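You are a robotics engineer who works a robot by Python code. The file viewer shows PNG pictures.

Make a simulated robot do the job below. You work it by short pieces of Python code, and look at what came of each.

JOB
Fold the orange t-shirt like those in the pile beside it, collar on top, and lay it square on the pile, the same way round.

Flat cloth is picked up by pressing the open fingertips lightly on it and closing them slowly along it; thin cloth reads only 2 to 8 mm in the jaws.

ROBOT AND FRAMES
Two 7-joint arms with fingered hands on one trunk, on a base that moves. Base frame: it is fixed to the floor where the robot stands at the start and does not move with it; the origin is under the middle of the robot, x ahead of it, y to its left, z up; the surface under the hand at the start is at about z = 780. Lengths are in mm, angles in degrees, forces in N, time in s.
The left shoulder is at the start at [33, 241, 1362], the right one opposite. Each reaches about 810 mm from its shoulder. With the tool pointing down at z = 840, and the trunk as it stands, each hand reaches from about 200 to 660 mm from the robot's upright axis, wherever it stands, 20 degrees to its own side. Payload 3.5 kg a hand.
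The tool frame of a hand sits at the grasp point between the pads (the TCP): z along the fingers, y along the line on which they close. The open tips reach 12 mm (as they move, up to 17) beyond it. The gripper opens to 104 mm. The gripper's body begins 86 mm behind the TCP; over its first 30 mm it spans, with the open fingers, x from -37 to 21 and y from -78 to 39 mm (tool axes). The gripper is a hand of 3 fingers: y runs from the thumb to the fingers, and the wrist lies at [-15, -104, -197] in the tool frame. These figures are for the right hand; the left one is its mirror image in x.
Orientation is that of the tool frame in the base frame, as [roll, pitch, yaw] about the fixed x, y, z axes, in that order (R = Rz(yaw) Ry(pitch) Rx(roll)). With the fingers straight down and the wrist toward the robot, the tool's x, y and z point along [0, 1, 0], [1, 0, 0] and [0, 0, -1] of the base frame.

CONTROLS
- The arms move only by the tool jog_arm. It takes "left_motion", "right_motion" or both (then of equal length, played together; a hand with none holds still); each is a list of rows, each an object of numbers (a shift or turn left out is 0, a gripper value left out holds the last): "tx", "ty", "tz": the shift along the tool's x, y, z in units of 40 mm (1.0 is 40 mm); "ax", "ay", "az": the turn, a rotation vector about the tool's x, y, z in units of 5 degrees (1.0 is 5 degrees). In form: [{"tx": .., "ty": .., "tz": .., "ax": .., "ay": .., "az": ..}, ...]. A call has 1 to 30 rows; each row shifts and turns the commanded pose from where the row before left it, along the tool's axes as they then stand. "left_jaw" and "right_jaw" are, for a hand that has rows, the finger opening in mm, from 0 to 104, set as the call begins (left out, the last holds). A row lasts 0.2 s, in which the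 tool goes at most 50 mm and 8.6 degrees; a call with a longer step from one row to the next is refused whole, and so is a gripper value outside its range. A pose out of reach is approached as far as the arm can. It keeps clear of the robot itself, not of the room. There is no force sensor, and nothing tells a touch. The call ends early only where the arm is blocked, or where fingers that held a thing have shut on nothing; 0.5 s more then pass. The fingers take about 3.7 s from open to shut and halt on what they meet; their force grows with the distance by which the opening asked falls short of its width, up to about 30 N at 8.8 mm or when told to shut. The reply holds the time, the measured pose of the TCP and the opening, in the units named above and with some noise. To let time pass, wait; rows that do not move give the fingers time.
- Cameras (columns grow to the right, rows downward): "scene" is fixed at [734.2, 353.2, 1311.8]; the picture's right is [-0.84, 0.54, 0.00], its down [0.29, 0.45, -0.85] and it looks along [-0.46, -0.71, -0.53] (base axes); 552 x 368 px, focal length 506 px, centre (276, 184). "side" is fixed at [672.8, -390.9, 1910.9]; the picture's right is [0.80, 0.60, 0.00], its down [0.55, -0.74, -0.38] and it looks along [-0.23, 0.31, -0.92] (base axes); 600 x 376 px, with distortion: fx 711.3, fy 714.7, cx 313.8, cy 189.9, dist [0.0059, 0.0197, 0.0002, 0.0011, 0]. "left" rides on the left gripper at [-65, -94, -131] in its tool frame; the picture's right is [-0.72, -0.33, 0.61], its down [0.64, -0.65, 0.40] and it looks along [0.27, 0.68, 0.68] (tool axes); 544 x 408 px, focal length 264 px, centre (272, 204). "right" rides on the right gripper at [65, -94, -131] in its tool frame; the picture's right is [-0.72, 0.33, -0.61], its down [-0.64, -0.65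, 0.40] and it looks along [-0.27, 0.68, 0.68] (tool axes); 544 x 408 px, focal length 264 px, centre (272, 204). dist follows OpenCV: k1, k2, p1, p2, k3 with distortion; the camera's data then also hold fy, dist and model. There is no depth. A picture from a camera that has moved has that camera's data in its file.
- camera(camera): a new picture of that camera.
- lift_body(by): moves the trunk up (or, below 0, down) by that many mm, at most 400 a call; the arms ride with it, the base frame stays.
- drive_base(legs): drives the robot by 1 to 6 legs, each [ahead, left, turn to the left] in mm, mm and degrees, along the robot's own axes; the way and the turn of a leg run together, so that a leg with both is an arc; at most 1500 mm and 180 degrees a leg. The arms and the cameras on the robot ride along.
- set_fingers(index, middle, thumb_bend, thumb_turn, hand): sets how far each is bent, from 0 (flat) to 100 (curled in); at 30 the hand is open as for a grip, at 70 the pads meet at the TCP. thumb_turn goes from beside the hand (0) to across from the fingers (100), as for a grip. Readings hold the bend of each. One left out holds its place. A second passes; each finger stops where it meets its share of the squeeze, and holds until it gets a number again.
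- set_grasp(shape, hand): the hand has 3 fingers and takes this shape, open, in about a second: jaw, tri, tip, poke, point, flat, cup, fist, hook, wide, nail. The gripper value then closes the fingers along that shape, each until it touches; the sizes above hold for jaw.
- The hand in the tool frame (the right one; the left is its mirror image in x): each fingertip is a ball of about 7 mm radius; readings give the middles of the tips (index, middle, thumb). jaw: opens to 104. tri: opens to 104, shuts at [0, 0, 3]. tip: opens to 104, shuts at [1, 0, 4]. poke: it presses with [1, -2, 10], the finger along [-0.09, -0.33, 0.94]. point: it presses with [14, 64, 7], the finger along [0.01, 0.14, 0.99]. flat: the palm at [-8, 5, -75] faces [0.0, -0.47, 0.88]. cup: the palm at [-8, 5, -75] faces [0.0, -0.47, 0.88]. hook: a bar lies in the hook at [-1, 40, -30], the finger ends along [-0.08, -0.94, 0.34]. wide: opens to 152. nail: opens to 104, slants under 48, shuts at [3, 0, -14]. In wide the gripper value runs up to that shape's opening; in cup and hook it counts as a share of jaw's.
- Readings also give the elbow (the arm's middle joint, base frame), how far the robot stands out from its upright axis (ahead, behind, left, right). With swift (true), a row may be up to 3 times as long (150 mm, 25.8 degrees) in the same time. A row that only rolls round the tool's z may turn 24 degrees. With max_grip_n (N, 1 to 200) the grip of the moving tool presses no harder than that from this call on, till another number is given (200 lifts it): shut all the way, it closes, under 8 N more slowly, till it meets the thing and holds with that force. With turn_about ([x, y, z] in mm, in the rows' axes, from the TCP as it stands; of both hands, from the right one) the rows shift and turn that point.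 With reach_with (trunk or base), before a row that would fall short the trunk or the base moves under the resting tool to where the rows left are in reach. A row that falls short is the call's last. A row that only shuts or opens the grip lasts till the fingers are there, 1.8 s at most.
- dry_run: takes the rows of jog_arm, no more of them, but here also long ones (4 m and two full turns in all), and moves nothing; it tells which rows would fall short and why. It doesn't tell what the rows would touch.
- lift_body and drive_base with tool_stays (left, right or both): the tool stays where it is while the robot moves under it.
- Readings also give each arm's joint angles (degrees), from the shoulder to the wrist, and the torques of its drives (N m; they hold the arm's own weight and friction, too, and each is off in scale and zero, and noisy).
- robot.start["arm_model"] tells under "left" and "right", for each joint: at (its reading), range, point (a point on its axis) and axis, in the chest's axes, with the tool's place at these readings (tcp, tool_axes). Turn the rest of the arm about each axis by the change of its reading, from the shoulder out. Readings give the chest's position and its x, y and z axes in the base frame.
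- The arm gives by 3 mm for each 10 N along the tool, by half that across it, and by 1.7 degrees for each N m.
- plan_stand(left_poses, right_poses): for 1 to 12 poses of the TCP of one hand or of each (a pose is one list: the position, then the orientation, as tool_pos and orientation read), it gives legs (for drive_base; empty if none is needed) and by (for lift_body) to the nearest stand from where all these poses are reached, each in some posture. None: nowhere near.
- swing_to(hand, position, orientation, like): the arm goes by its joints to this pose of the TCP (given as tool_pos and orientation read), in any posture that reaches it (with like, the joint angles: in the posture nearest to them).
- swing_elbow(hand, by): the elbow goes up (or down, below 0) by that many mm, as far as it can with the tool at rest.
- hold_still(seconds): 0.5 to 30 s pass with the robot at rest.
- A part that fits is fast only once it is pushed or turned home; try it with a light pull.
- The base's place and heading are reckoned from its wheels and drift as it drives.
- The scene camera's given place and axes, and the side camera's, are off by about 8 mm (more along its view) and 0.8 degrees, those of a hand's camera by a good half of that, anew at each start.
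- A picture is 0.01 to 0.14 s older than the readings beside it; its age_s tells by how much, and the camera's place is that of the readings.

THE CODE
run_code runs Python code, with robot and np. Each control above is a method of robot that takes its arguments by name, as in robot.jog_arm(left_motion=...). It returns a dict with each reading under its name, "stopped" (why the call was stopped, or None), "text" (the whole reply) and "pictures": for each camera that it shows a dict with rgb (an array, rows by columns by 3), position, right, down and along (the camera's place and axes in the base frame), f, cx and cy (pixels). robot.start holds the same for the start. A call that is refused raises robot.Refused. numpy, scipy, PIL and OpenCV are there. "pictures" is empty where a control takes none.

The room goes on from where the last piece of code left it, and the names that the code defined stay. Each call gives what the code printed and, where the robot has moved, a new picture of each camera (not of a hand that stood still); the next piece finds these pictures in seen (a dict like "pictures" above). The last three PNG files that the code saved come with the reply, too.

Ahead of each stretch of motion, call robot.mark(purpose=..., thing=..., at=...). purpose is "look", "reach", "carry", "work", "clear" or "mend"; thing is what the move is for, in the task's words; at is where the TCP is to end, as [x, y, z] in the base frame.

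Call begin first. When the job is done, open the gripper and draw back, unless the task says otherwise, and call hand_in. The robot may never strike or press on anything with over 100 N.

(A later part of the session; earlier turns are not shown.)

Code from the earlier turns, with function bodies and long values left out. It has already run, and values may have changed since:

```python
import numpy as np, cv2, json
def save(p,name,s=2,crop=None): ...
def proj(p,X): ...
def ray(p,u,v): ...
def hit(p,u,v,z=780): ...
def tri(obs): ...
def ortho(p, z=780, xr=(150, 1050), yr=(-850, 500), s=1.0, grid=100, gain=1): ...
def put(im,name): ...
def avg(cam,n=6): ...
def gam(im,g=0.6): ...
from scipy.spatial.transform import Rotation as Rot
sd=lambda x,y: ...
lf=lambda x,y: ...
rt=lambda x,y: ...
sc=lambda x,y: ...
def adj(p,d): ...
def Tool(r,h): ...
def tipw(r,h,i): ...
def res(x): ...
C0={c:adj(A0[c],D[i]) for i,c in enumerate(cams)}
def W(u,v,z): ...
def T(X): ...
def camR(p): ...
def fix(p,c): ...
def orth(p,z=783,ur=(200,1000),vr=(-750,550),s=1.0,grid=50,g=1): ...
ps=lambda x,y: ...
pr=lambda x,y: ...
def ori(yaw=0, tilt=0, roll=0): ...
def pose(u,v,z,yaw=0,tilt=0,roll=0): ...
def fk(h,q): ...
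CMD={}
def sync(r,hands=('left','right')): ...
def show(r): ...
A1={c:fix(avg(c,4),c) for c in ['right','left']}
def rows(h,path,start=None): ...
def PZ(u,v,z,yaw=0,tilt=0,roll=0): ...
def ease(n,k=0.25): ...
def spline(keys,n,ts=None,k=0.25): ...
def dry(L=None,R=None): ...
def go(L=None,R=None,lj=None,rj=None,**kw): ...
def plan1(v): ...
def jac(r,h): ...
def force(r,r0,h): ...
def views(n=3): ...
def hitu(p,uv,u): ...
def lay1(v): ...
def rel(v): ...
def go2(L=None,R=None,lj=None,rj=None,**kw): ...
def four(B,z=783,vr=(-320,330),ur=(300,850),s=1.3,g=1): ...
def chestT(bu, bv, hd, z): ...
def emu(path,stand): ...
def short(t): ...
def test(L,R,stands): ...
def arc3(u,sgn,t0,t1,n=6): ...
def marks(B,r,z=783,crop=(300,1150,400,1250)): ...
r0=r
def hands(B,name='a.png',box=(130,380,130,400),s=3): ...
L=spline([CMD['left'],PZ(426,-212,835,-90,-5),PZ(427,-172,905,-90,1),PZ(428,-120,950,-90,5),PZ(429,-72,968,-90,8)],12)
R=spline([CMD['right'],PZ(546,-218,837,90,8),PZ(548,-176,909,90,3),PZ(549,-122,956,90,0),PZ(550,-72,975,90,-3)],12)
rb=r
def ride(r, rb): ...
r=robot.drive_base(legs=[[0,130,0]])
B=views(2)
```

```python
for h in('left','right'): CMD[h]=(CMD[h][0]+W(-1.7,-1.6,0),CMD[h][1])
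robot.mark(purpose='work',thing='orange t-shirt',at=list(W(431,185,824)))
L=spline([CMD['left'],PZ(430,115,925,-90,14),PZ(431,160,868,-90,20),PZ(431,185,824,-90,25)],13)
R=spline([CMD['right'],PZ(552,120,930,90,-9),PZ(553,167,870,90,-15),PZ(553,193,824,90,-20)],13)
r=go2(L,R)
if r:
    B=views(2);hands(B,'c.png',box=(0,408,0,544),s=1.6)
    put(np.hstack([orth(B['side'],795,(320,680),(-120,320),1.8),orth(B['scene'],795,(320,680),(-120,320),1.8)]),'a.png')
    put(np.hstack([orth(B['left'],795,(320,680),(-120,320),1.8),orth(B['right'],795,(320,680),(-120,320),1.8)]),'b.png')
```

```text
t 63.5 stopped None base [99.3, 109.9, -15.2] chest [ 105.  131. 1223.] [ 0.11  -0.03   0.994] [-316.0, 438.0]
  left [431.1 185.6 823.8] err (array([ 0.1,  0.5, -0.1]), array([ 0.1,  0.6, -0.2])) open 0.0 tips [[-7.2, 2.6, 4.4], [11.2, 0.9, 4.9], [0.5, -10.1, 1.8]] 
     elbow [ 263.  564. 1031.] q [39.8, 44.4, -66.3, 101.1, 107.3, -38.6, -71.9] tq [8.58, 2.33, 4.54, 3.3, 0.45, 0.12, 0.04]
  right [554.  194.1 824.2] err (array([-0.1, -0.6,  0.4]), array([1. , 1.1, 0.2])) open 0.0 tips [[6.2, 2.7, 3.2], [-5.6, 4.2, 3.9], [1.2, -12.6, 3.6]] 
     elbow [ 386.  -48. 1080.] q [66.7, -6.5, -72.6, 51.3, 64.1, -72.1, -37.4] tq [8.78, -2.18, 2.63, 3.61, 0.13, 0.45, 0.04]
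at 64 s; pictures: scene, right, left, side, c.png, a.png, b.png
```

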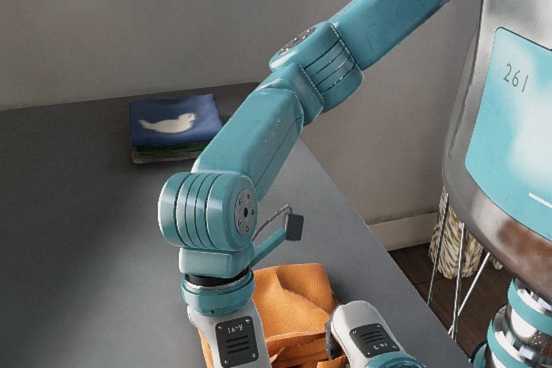

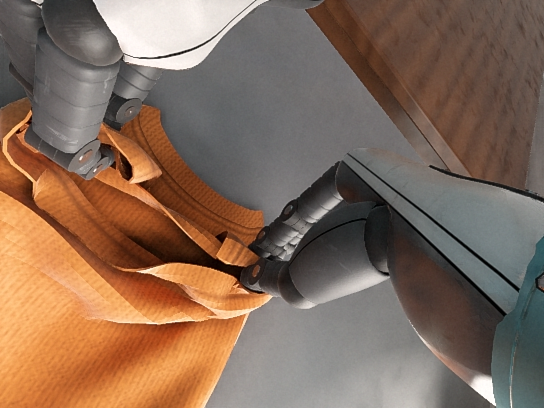

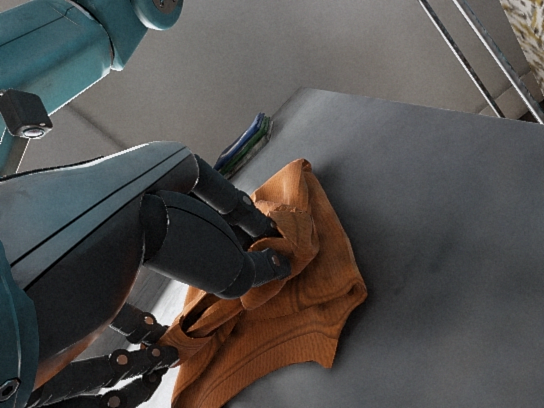

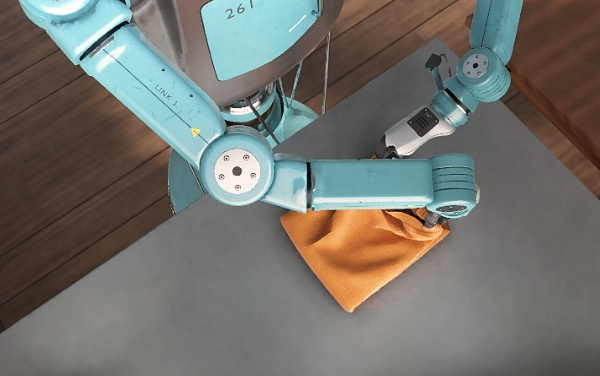

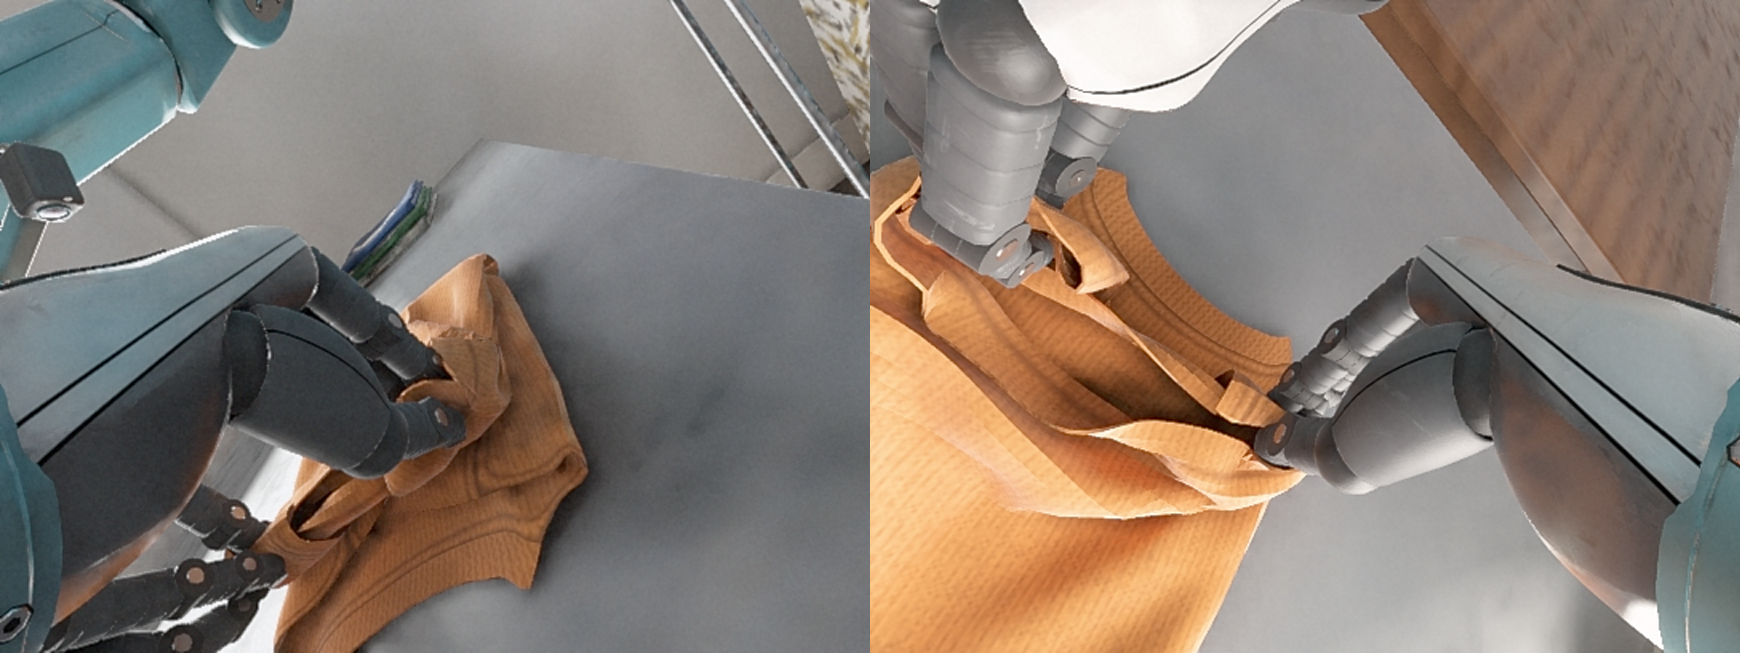

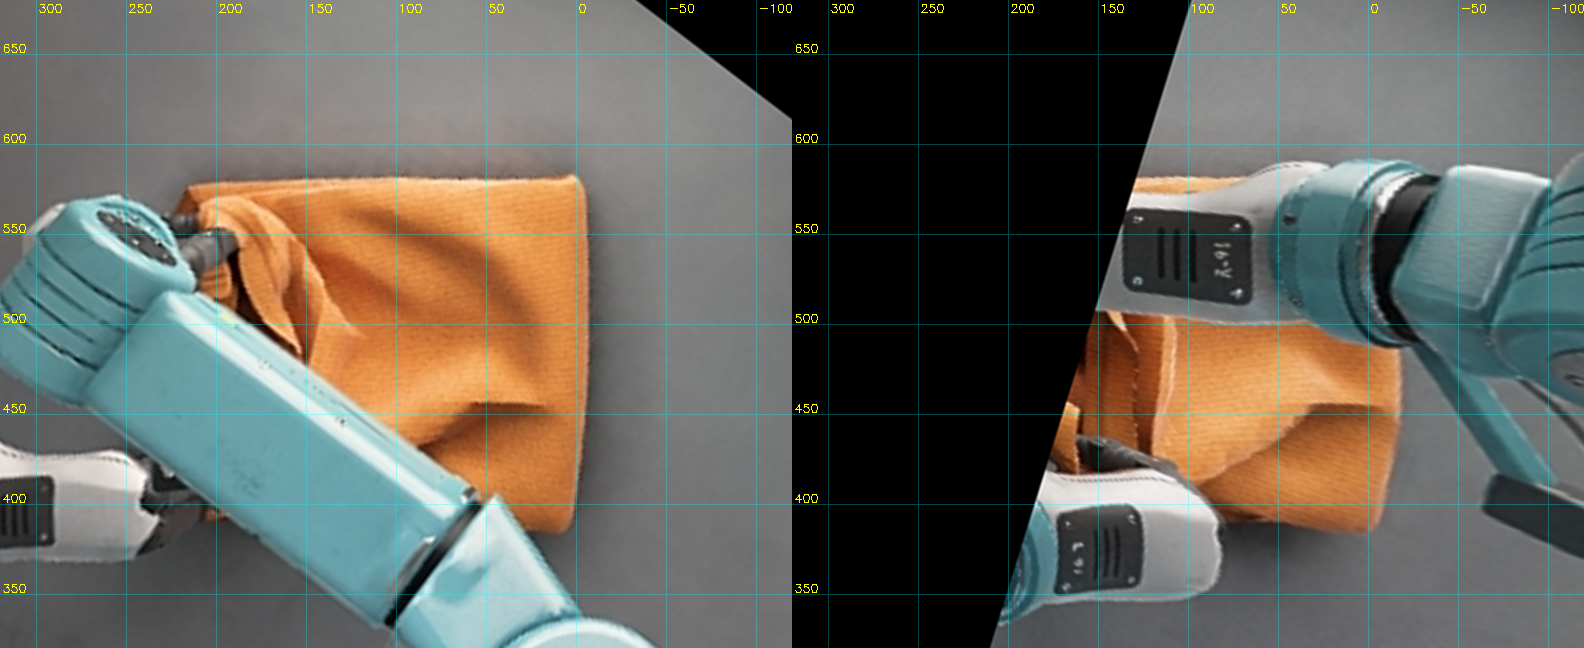

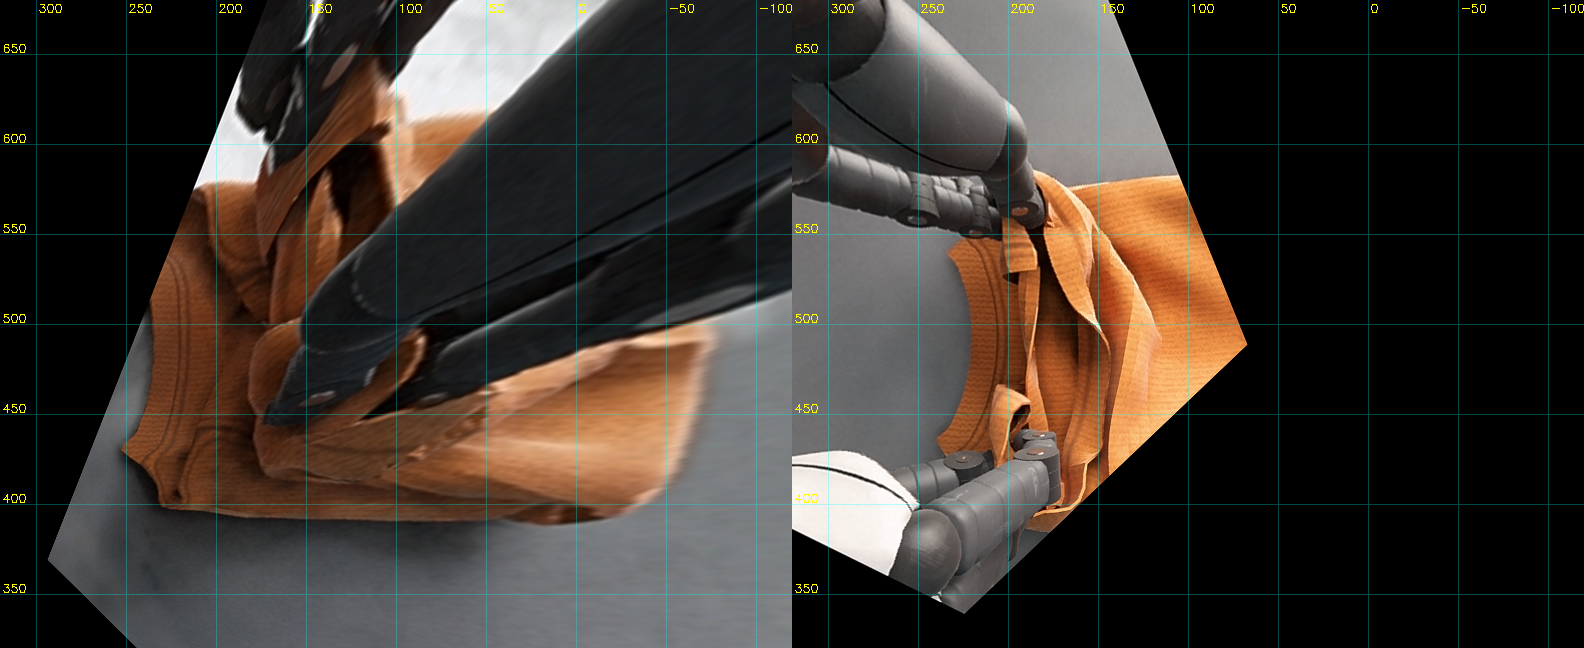

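```python
B3=views(6)
save(gam(B3['left']['rgb'],.6),'a.png',14,(205,100,285,190))
save(gam(A1['right']['rgb'],.6),'b.png',7,(295,270,480,408))
```

```text
at 64 s; pictures: a.png, b.png
```

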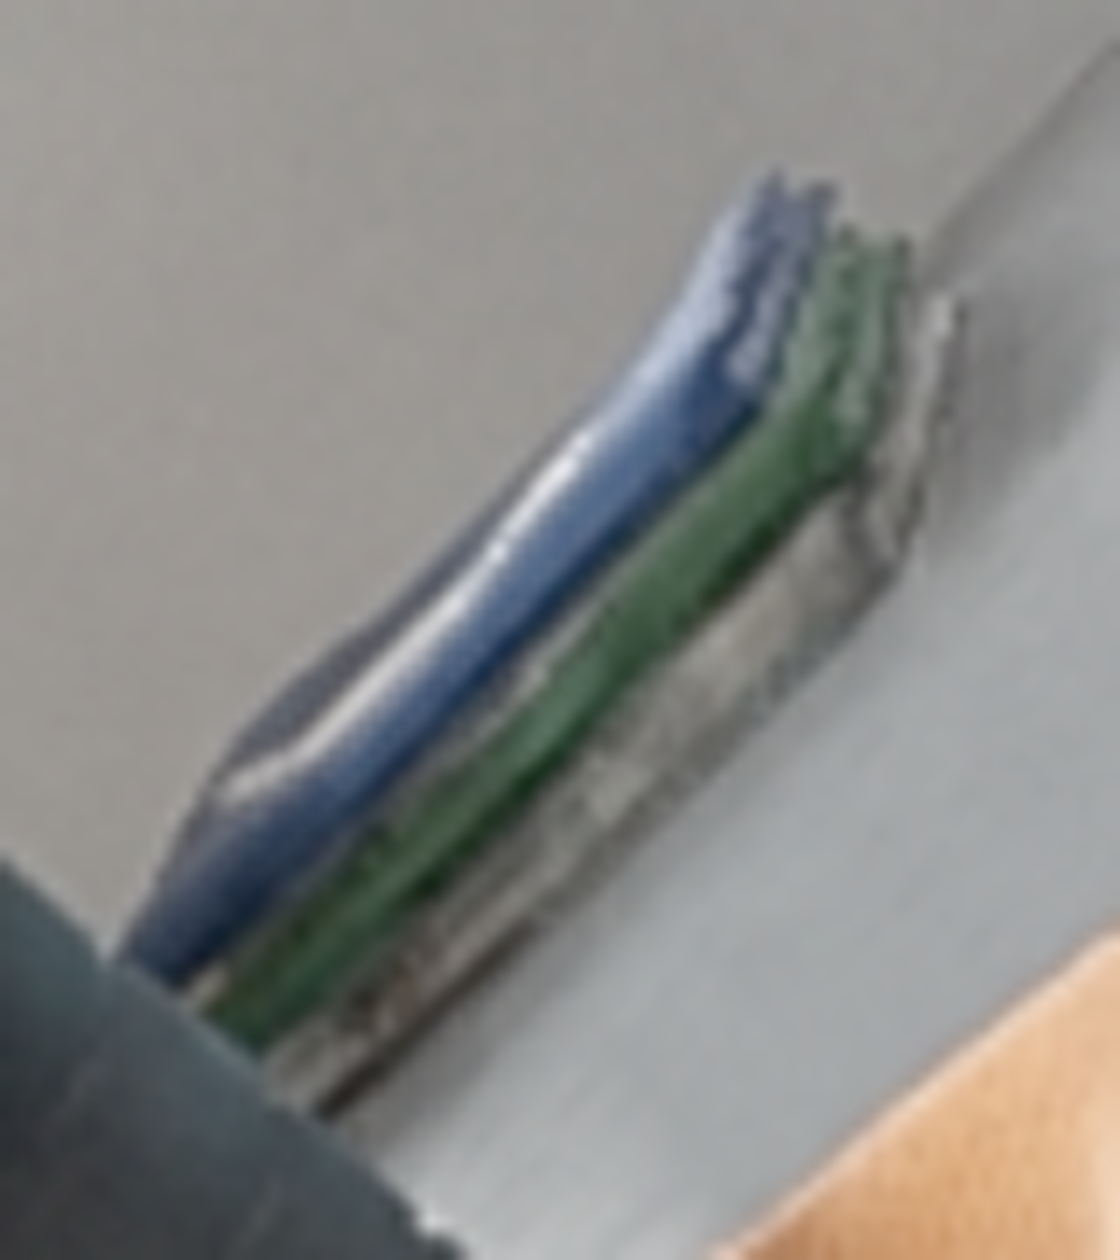

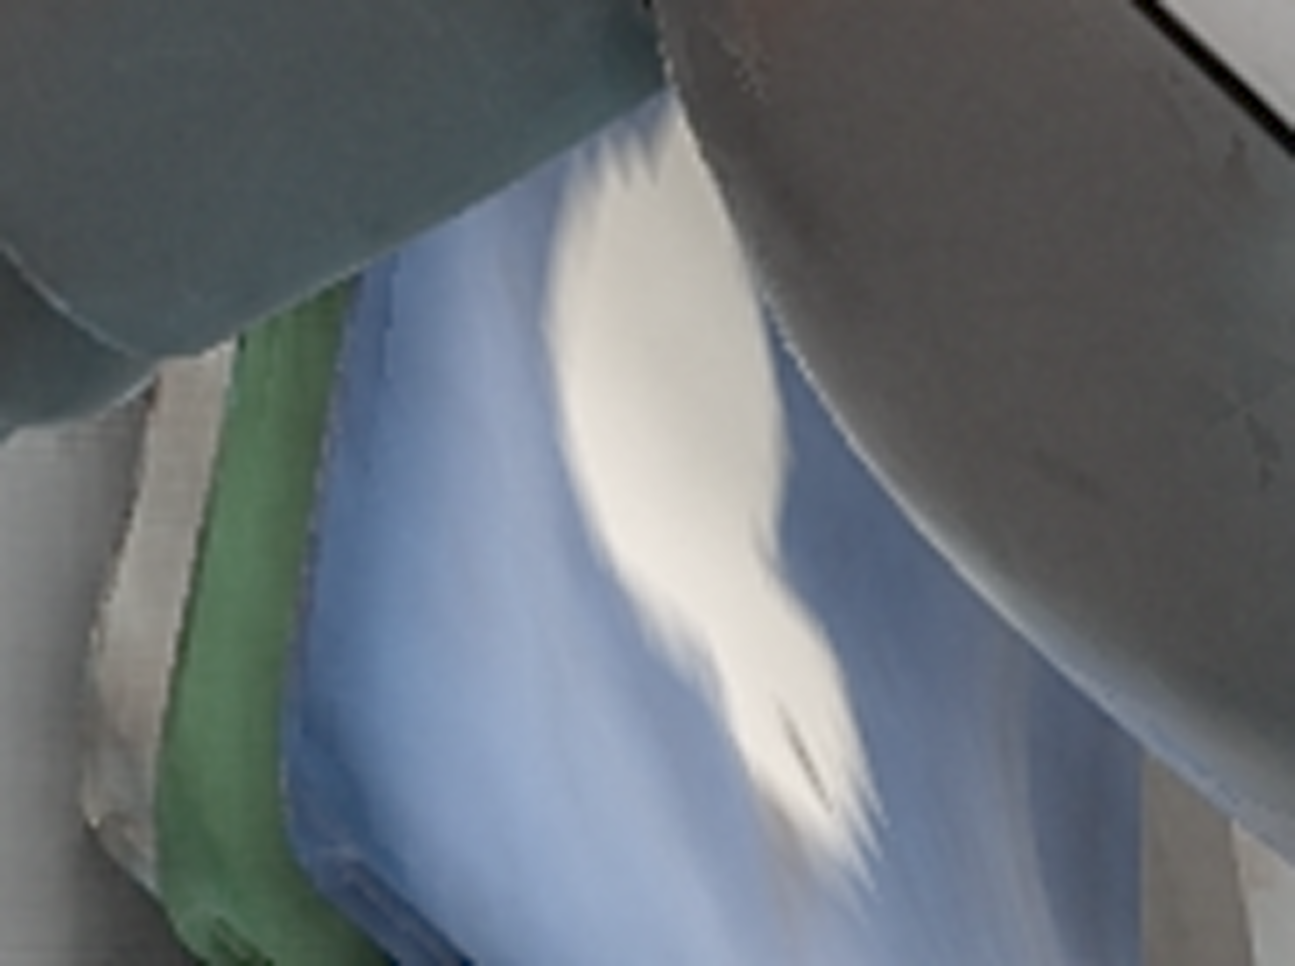

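```python
pl=lambda x,y:(205+x/14,100+y/14); pr1=lambda x,y:(295+x/7,270+y/7)
def tr(nm,*obs):
    X,e=tri(obs);print(nm,T(X).round(1),e);return T(X)
tr('blue near collar corner',(C0['scene'],*ps(977,140)),(B3['left'],*pl(775,175)))
tr('blue near fold corner',(C0['scene'],*ps(1090,570)),(B3['left'],*pl(760,405)),(A1['right'],*pr1(300,860)))
tr('green near fold corner',(C0['scene'],*ps(1135,650)),(B3['left'],*pl(860,460)),(A1['right'],*pr1(180,930)))
tr('grey near fold corner',(C0['scene'],*ps(1085,760)),(B3['left'],*pl(895,570)),(A1['right'],*pr1(95,825)))
tr('eye',(C0['scene'],*ps(748,362)),(A1['right'],*pr1(806,757)))
tr('body bottom',(C0['scene'],*ps(570,532)),(A1['right'],*pr1(547,320)))
tr('back neck',(C0['scene'],*ps(580,190)),(A1['right'],*pr1(1142,790)))
for z in(820,826,832): print(z,[T(hit(C0['scene'],*ps(*q),z=z)).round(0)[:2] for q in[(140,228),(330,187),(790,150),(977,140)]])
```

```text
blue near collar corner [ 430.9 -585.3  839.2] [1.2, 1.2]
blue near fold corner [ 447.2 -392.4  825.1] [1.6, 2.7, 1.6]
green near fold corner [ 439.6 -394.4  804.3] [2.6, 4.4, 2.5]
grey near fold corner [ 450.9 -394.8  782.9] [3.9, 3.6, 3.1]
eye [ 499.7 -490.   835.5] [0.5, 0.5]
body bottom [ 545.2 -438.4  824.3] [1.4, 1.4]
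back neck [ 525.1 -559.   852.4] [2.1, 2.1]
820 [array([ 621., -640.]), array([ 576., -651.]), array([ 467., -641.]), array([ 422., -633.])]
826 [array([ 621., -625.]), array([ 577., -636.]), array([ 469., -626.]), array([ 424., -619.])]
832 [array([ 621., -611.]), array([ 577., -622.]), array([ 470., -612.]), array([ 427., -604.])]
at 64 s; pictures: none, as the robot has not moved
```

```python
L=spline([CMD['left'],PZ(431,193,817,-90,26)],4)
R=spline([CMD['right'],PZ(553,207,815,90,-22)],4)
r=go2(L,R)
if r:
    robot.mark(purpose='clear',thing='orange t-shirt',at=list(W(431,228,835)))
    L=spline([CMD['left'],PZ(431,200,819,-90,22),PZ(431,212,821,-90,18),PZ(431,232,832,-90,14)],9,ts=np.array([0,.4,.7,1]))
    R=spline([CMD['right'],PZ(553,213,817,90,-18),PZ(553,223,819,90,-14),PZ(553,240,830,90,-10)],9,ts=np.array([0,.4,.7,1]))
    r=go2(L,R,lj=24,rj=24)
if r:
    B=views(2);hands(B,'c.png',box=(0,408,0,544),s=1.6)
    put(np.hstack([orth(B['side'],795,(320,680),(-120,320),1.8),orth(B['right'],795,(320,680),(-120,320),1.8)]),'a.png')
```

```text
t 64.8 stopped None base [99.3, 109.9, -15.2] chest [ 105.  131. 1223.] [ 0.11  -0.03   0.993] [-316.0, 438.0]
  left [430.8 194.3 817. ] err (array([ 0.2,  0.1, -0.2]), array([-0.2,  1.3,  0. ])) open 0.0 tips [[-7.2, 2.6, 4.4], [11.2, 0.9, 4.9], [0.5, -10.1, 1.8]] 
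     elbow [ 257.  565. 1028.] q [37.9, 44.7, -64.5, 99.3, 110.6, -40.0, -76.6] tq [7.91, 2.98, 4.79, 3.15, 0.54, 0.08, 0.06]
  right [554.3 207.8 815.5] err (array([-0.1, -0.2,  0.3]), array([1.3, 0.8, 0.5])) open 0.0 tips [[6.2, 2.7, 3.2], [-5.6, 4.2, 3.9], [1.2, -12.6, 3.6]] 
     elbow [ 387.  -20. 1097.] q [70.5, -11.7, -80.9, 41.9, 71.5, -68.1, -38.5] tq [8.78, -2.55, 2.56, 2.77, 0.13, 0.36, 0.04]
t 67.2 stopped None base [99.3, 109.9, -15.2] chest [ 105.  131. 1223.] [ 0.11  -0.03   0.993] [-316.0, 438.0]
  left [431.1 232.9 831.8] err (array([ 0.2,  0.3, -0.3]), array([ 0.1,  0.9, -0.2])) open 22.0 tips [[-6.2, 18.5, 3.7], [11.3, 19.2, 3.4], [-0.1, -19.5, 2.9]] 
     elbow [ 268.  589. 1065.] q [46.6, 50.9, -70.3, 107.6, 96.2, -42.4, -56.9] tq [7.68, 3.68, 5.47, 2.63, 0.5, 0.35, -0.03]
  right [553.8 240.6 830.1] err (array([ 0.1, -0.3,  0.4]), array([0.8, 0.6, 0.1])) open 26.5 tips [[6.5, 18.4, 2.5], [-10.5, 19.0, 3.9], [0.3, -19.9, 3.0]] 
     elbow [ 394.  -40. 1100.] q [71.8, -7.9, -83.6, 47.6, 81.9, -58.7, -39.5] tq [8.69, -2.7, 2.89, 1.7, 0.31, 0.31, 0.01]
at 67 s; pictures: scene, right, left, side, c.png, a.png
```

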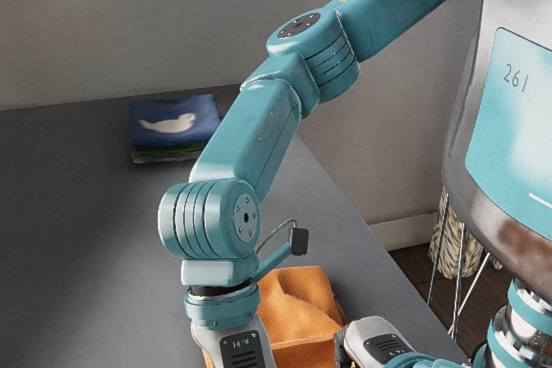

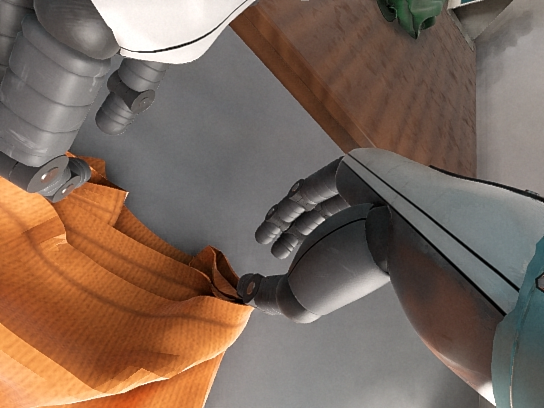

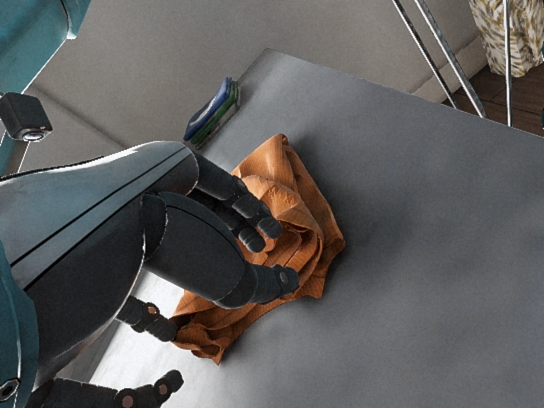

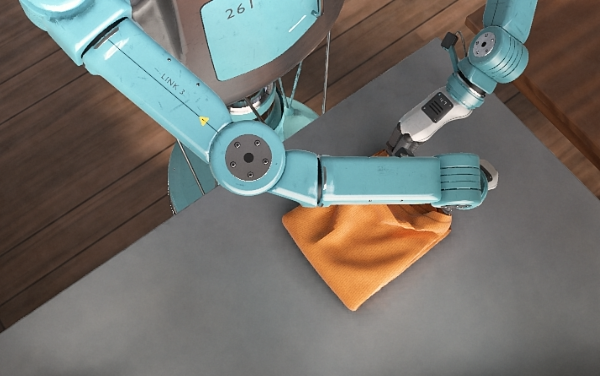

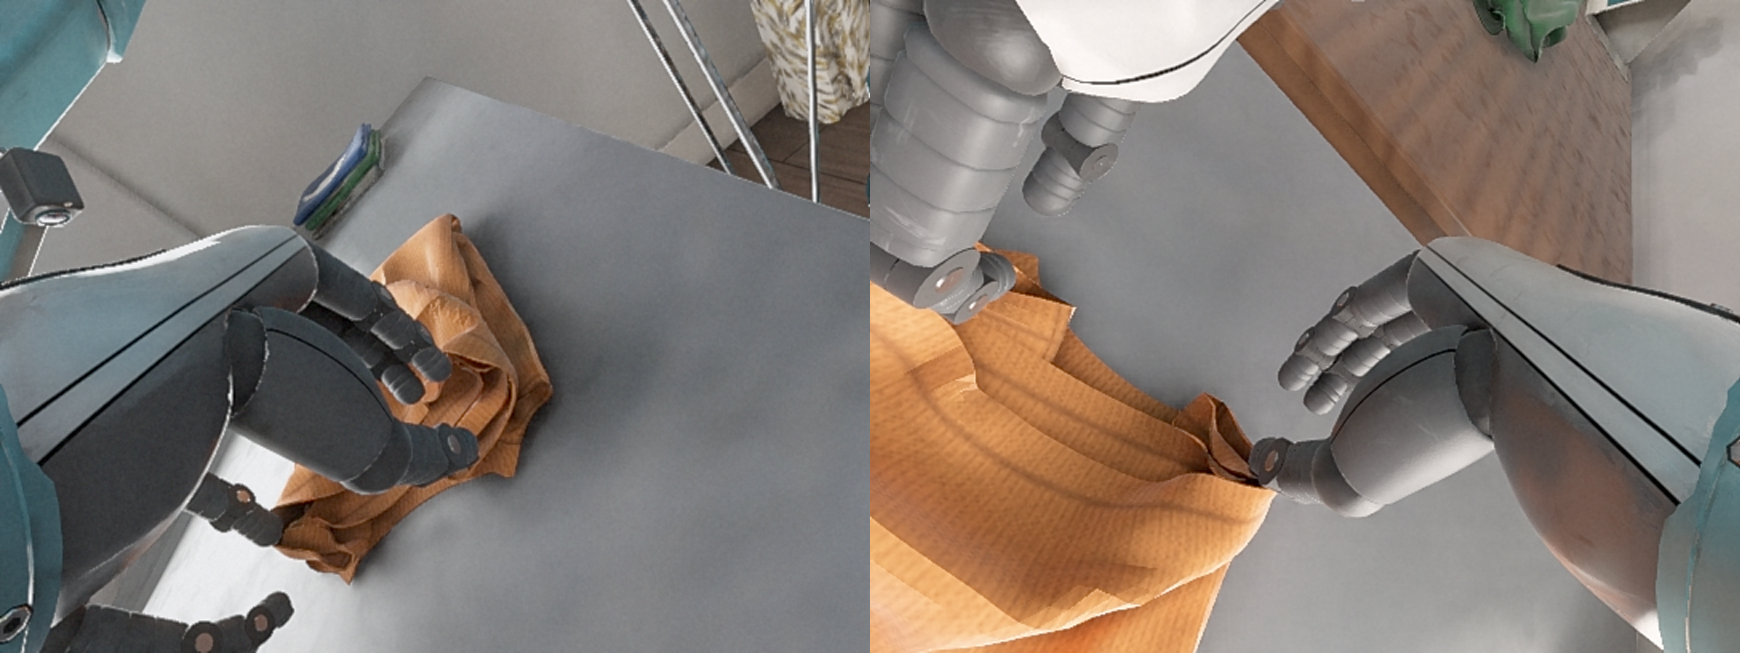

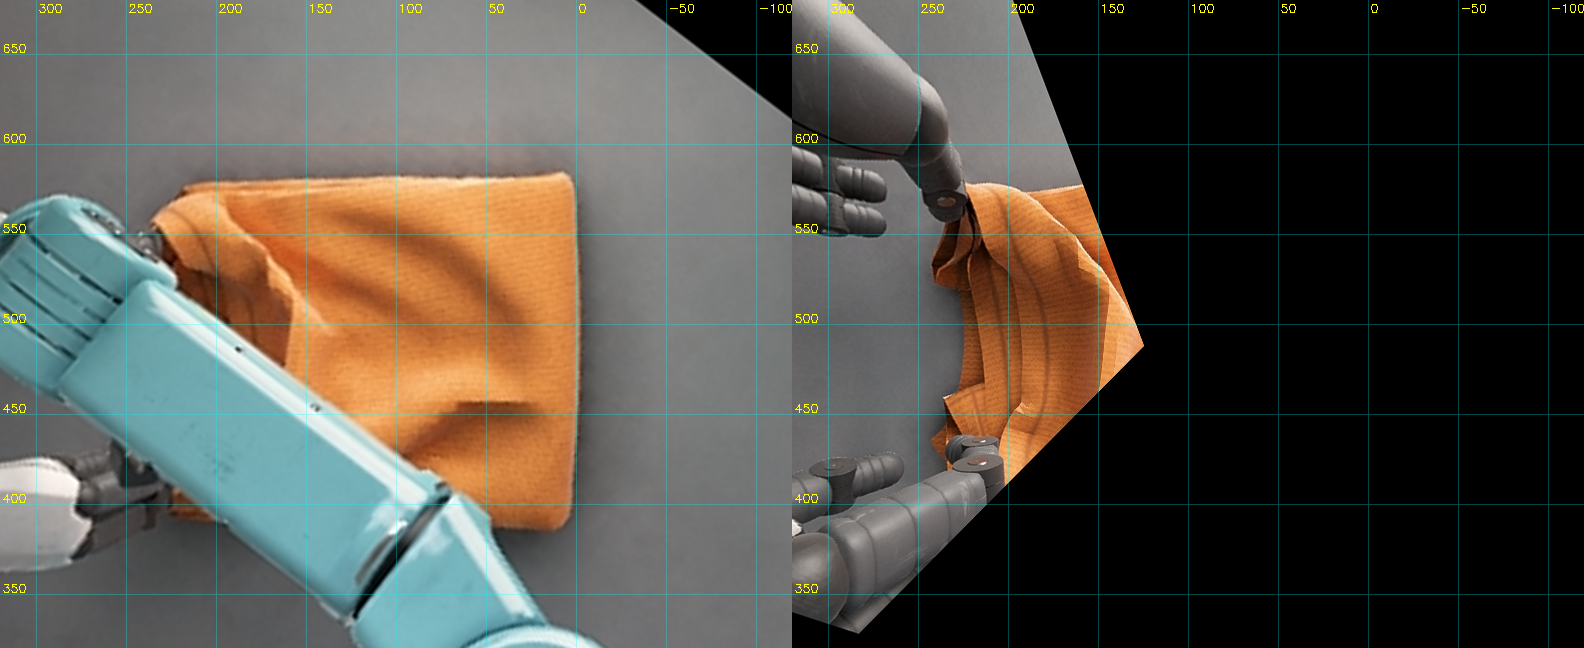

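```python
robot.mark(purpose='clear',thing='orange t-shirt',at=list(W(431,235,890)))
L=spline([CMD['left'],PZ(431,246,848,-90,10),PZ(430,236,890,-90,2)],6)
R=spline([CMD['right'],PZ(553,255,845,90,-6),PZ(552,240,890,90,2)],6)
r=go2(L,R)
B=views(3)
put(np.hstack([orth(B['side'],795,(320,680),(-120,320),1.8),orth(B['right'],795,(320,680),(-120,320),1.8)]),'a.png')
hands(B,'c.png',box=(0,408,0,544),s=1.6)
for vb1,vb2,hd in((20,-290,0),(-20,-290,0),(-60,-290,0),(-20,-250,-10)):
    s1=(65,vb1,0,1222);s2=(65,vb2,hd,1222)
    rel=vb2-vb1
    L=[PZ(430,236+vb1-131,890,-90,2),PZ(420,-10,850,-90,-35),PZ(420,12,803,-90,-35),PZ(430,-20,950,-90,-5),PZ(450,-150,1090,-90,20),PZ(470,-625,1100,-90,35),PZ(470,-520,990,-90,35),PZ(470,-415,870,-90,35),PZ(470,-370,880,-90,20)]
    R=[PZ(552,240+vb1-131,890,90,2),PZ(550,-10,850,90,40),PZ(550,12,805,90,40),PZ(560,-20,950,90,10),PZ(580,-150,1090,90,-15),PZ(600,-625,1100,90,-35),PZ(600,-520,990,90,-35),PZ(600,-415,870,90,-35),PZ(600,-370,880,90,-20)]
    print(vb1,vb2,hd,test(L,R,[s1]*5+[s2]*4),'\n')
```

```text
t 68.9 stopped None base [99.3, 109.9, -15.2] chest [ 105.  131. 1223.] [ 0.11  -0.03   0.994] [-316.0, 438.0]
  left [429.2 236.9 889.6] err (array([ 0.2,  0. , -0.4]), array([-0.8,  0.9, -0.4])) open 22.0 tips [[-6.2, 18.5, 3.7], [11.3, 19.2, 3.4], [-0.1, -19.5, 2.9]] 
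     elbow [ 300.  587. 1099.] q [59.4, 50.6, -73.3, 118.2, 82.9, -54.9, -31.4] tq [9.41, 1.97, 5.63, 2.13, 0.37, 0.54, -0.06]
  right [552.7 240.9 890. ] err (array([-0. , -0.4, -0.1]), array([0.7, 0.9, 0. ])) open 26.5 tips [[6.5, 18.4, 2.5], [-10.5, 19.0, 3.9], [0.3, -19.9, 3.0]] 
     elbow [ 406.  -98. 1107.] q [73.6, 3.2, -80.2, 64.7, 88.3, -54.5, -37.9] tq [8.85, -1.85, 3.74, 1.94, 0.46, 0.44, 0.06]
20 -290 0 every row is in reach 

-20 -290 0 every row is in reach 

-60 -290 0 every row is in reach 

-20 -250 -10 every row is in reach
at 69 s; pictures: scene, right, left, side, a.png, c.png
```

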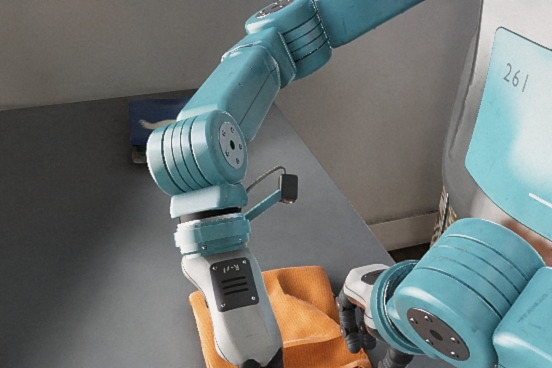

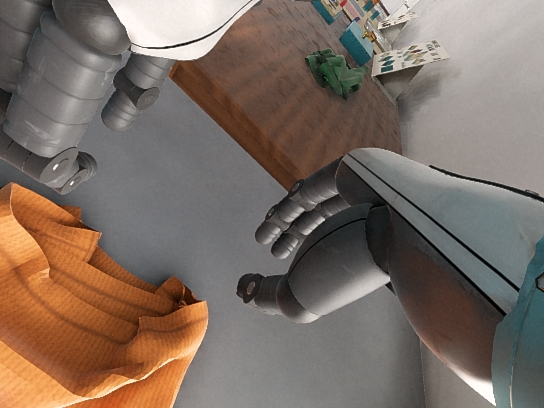

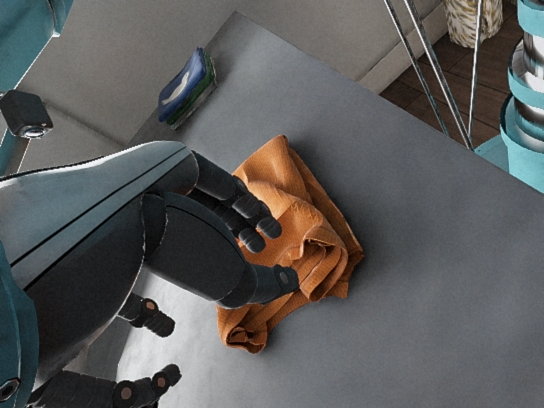

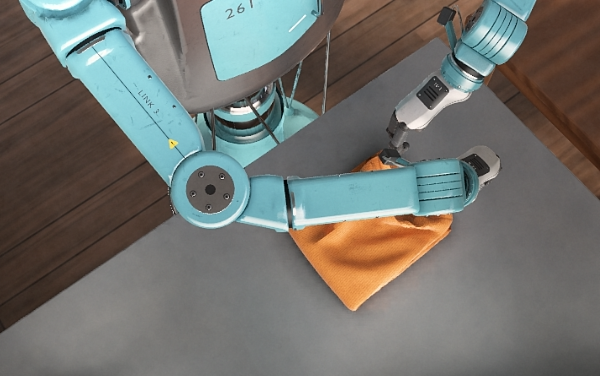

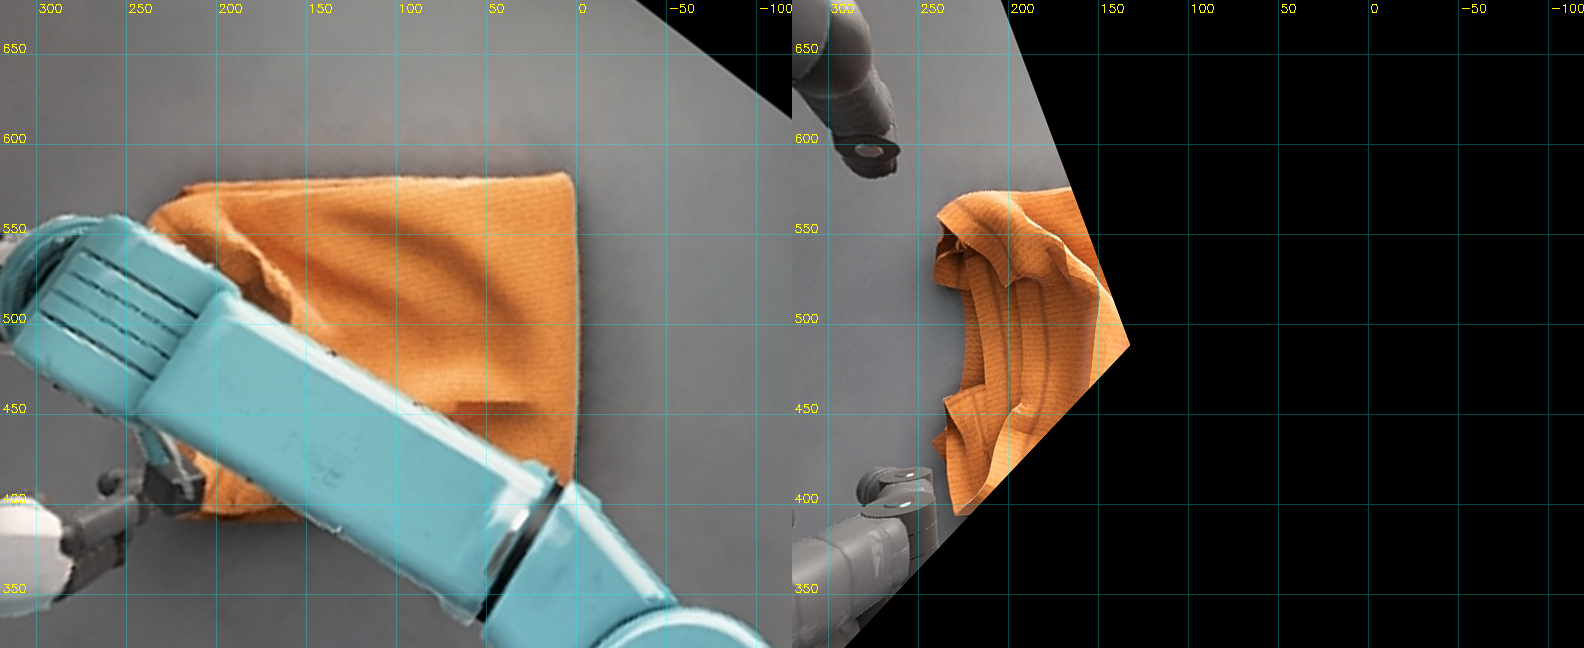

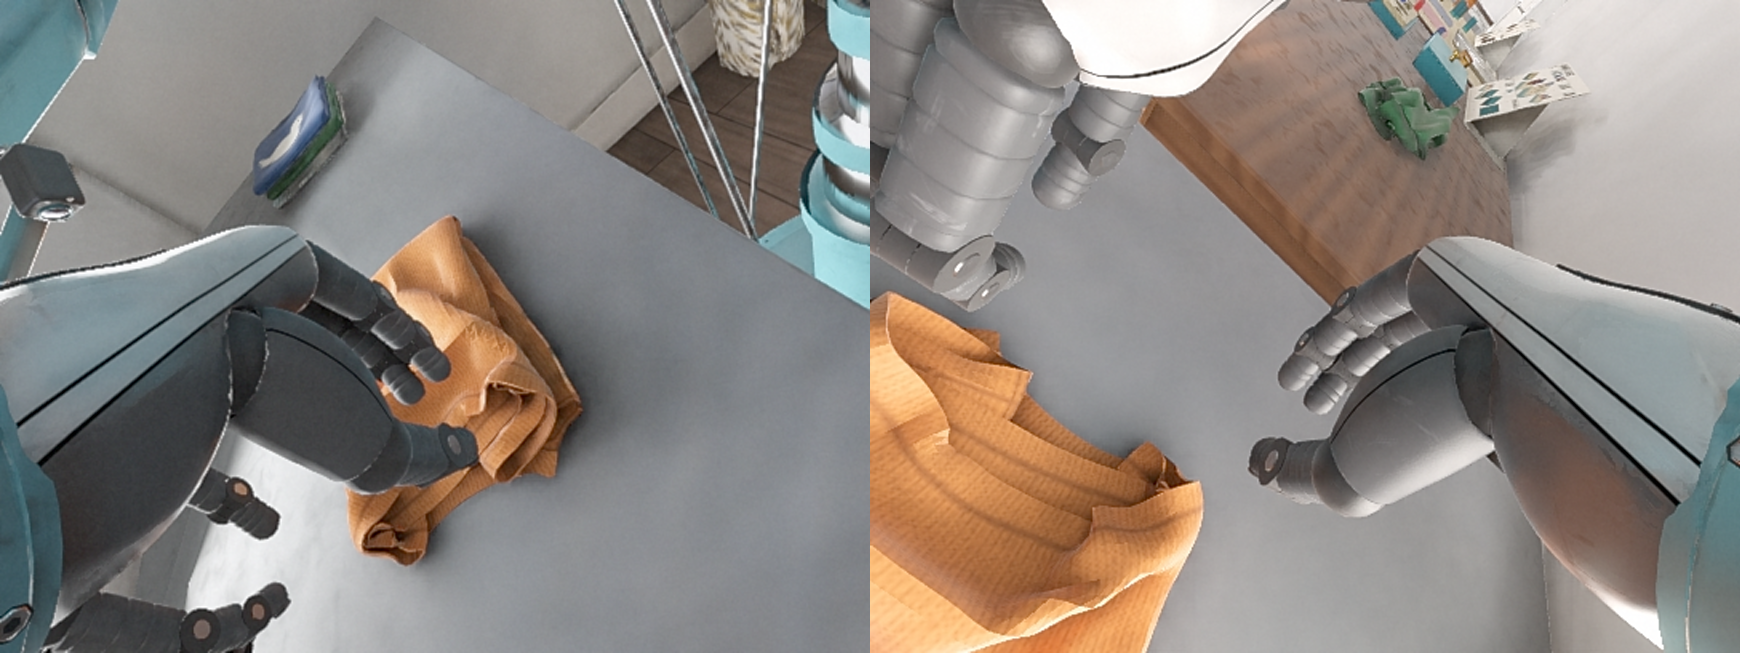

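```python
robot.mark(purpose='reach',thing='orange t-shirt',at=list(W(420,10,803)))
rb=r;r=robot.drive_base(legs=[[0,-150,0]]);ride(r,rb);show(r)
B4=views(3)
sync(r)
L=spline([CMD['left'],PZ(424,20,880,-90,-18),PZ(421,-18,845,-90,-33),PZ(420,-16,822,-90,-35)],11)
R=spline([CMD['right'],PZ(552,20,880,90,20),PZ(552,-18,845,90,37),PZ(552,-16,824,90,40)],11)
r=go2(L,R,lj=38,rj=38)
if r:
    B=views(3);hands(B,'c.png',box=(0,408,0,544),s=1.6)
    put(np.hstack([orth(B['side'],795,(320,680),(-120,320),1.8),orth(B['scene'],795,(320,680),(-120,320),1.8)]),'a.png')
    save(gam(B['scene']['rgb'],.75),'b.png',6,(150,190,400,368))
```

```text
t 70.5 stopped None base [55.8, -34.9, -15.1] chest [ 104.  -21. 1223.] [ 0.11  -0.03   0.994] [-317.0, 437.0]
  left [428.6  85.1 889.7] err (array([ 0.2,  0. , -0.3]), array([ 2.8, -0.3, -0.3])) open 22.0 tips [[-6.2, 18.5, 3.7], [11.3, 19.2, 3.4], [-0.1, -19.5, 2.9]] 
     elbow [ 298.  435. 1099.] q [59.4, 50.6, -73.2, 118.1, 83.1, -54.9, -31.6] tq [8.72, 2.03, 5.32, 2.25, 0.23, 0.53, 0.1]
  right [551.5  88.7 890.1] err (array([-0. , -0.3, -0. ]), array([ 3.7, -1. ,  0.1])) open 26.5 tips [[6.5, 18.4, 2.5], [-10.5, 19.0, 3.9], [0.3, -19.9, 3.0]] 
     elbow [ 405. -250. 1107.] q [73.7, 3.2, -80.2, 64.6, 88.3, -54.6, -38.0] tq [9.21, -1.47, 3.8, 2.59, 0.33, 0.58, 0.01]
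t 73.1 stopped None base [55.6, -35.4, -15.1] chest [ 104.  -21. 1223.] [ 0.11  -0.03   0.994] [-317.0, 437.0]
  left [420.1 -16.5 821.4] err (array([-0.3, -0.2, -0.1]), array([ 0.1, -0.5, -0.6])) open 34.5 tips [[-6.6, 26.6, 4.0], [11.3, 25.9, 3.5], [-0.4, -28.0, 2.6]] 
     elbow [ 389.  231. 1075.] q [68.0, 7.6, -91.3, 91.9, 61.7, -83.9, -4.3] tq [11.18, -2.56, 5.41, 2.35, -0.05, 0.24, -0.04]
  right [552.1 -15.4 823.9] err (array([-0.1,  0. , -0. ]), array([ 0.1,  0.6, -0.1])) open 38.8 tips [[5.4, 26.2, 3.0], [-10.7, 25.7, 4.4], [0.6, -25.1, 3.1]] 
     elbow [ 323. -322. 1000.] q [45.0, 15.6, -49.4, 53.2, 122.2, -62.0, -100.2] tq [8.24, -0.19, 2.14, 5.02, 0.68, -0.18, 0.12]
at 73 s; pictures: scene, right, left, side, c.png, a.png, b.png
```

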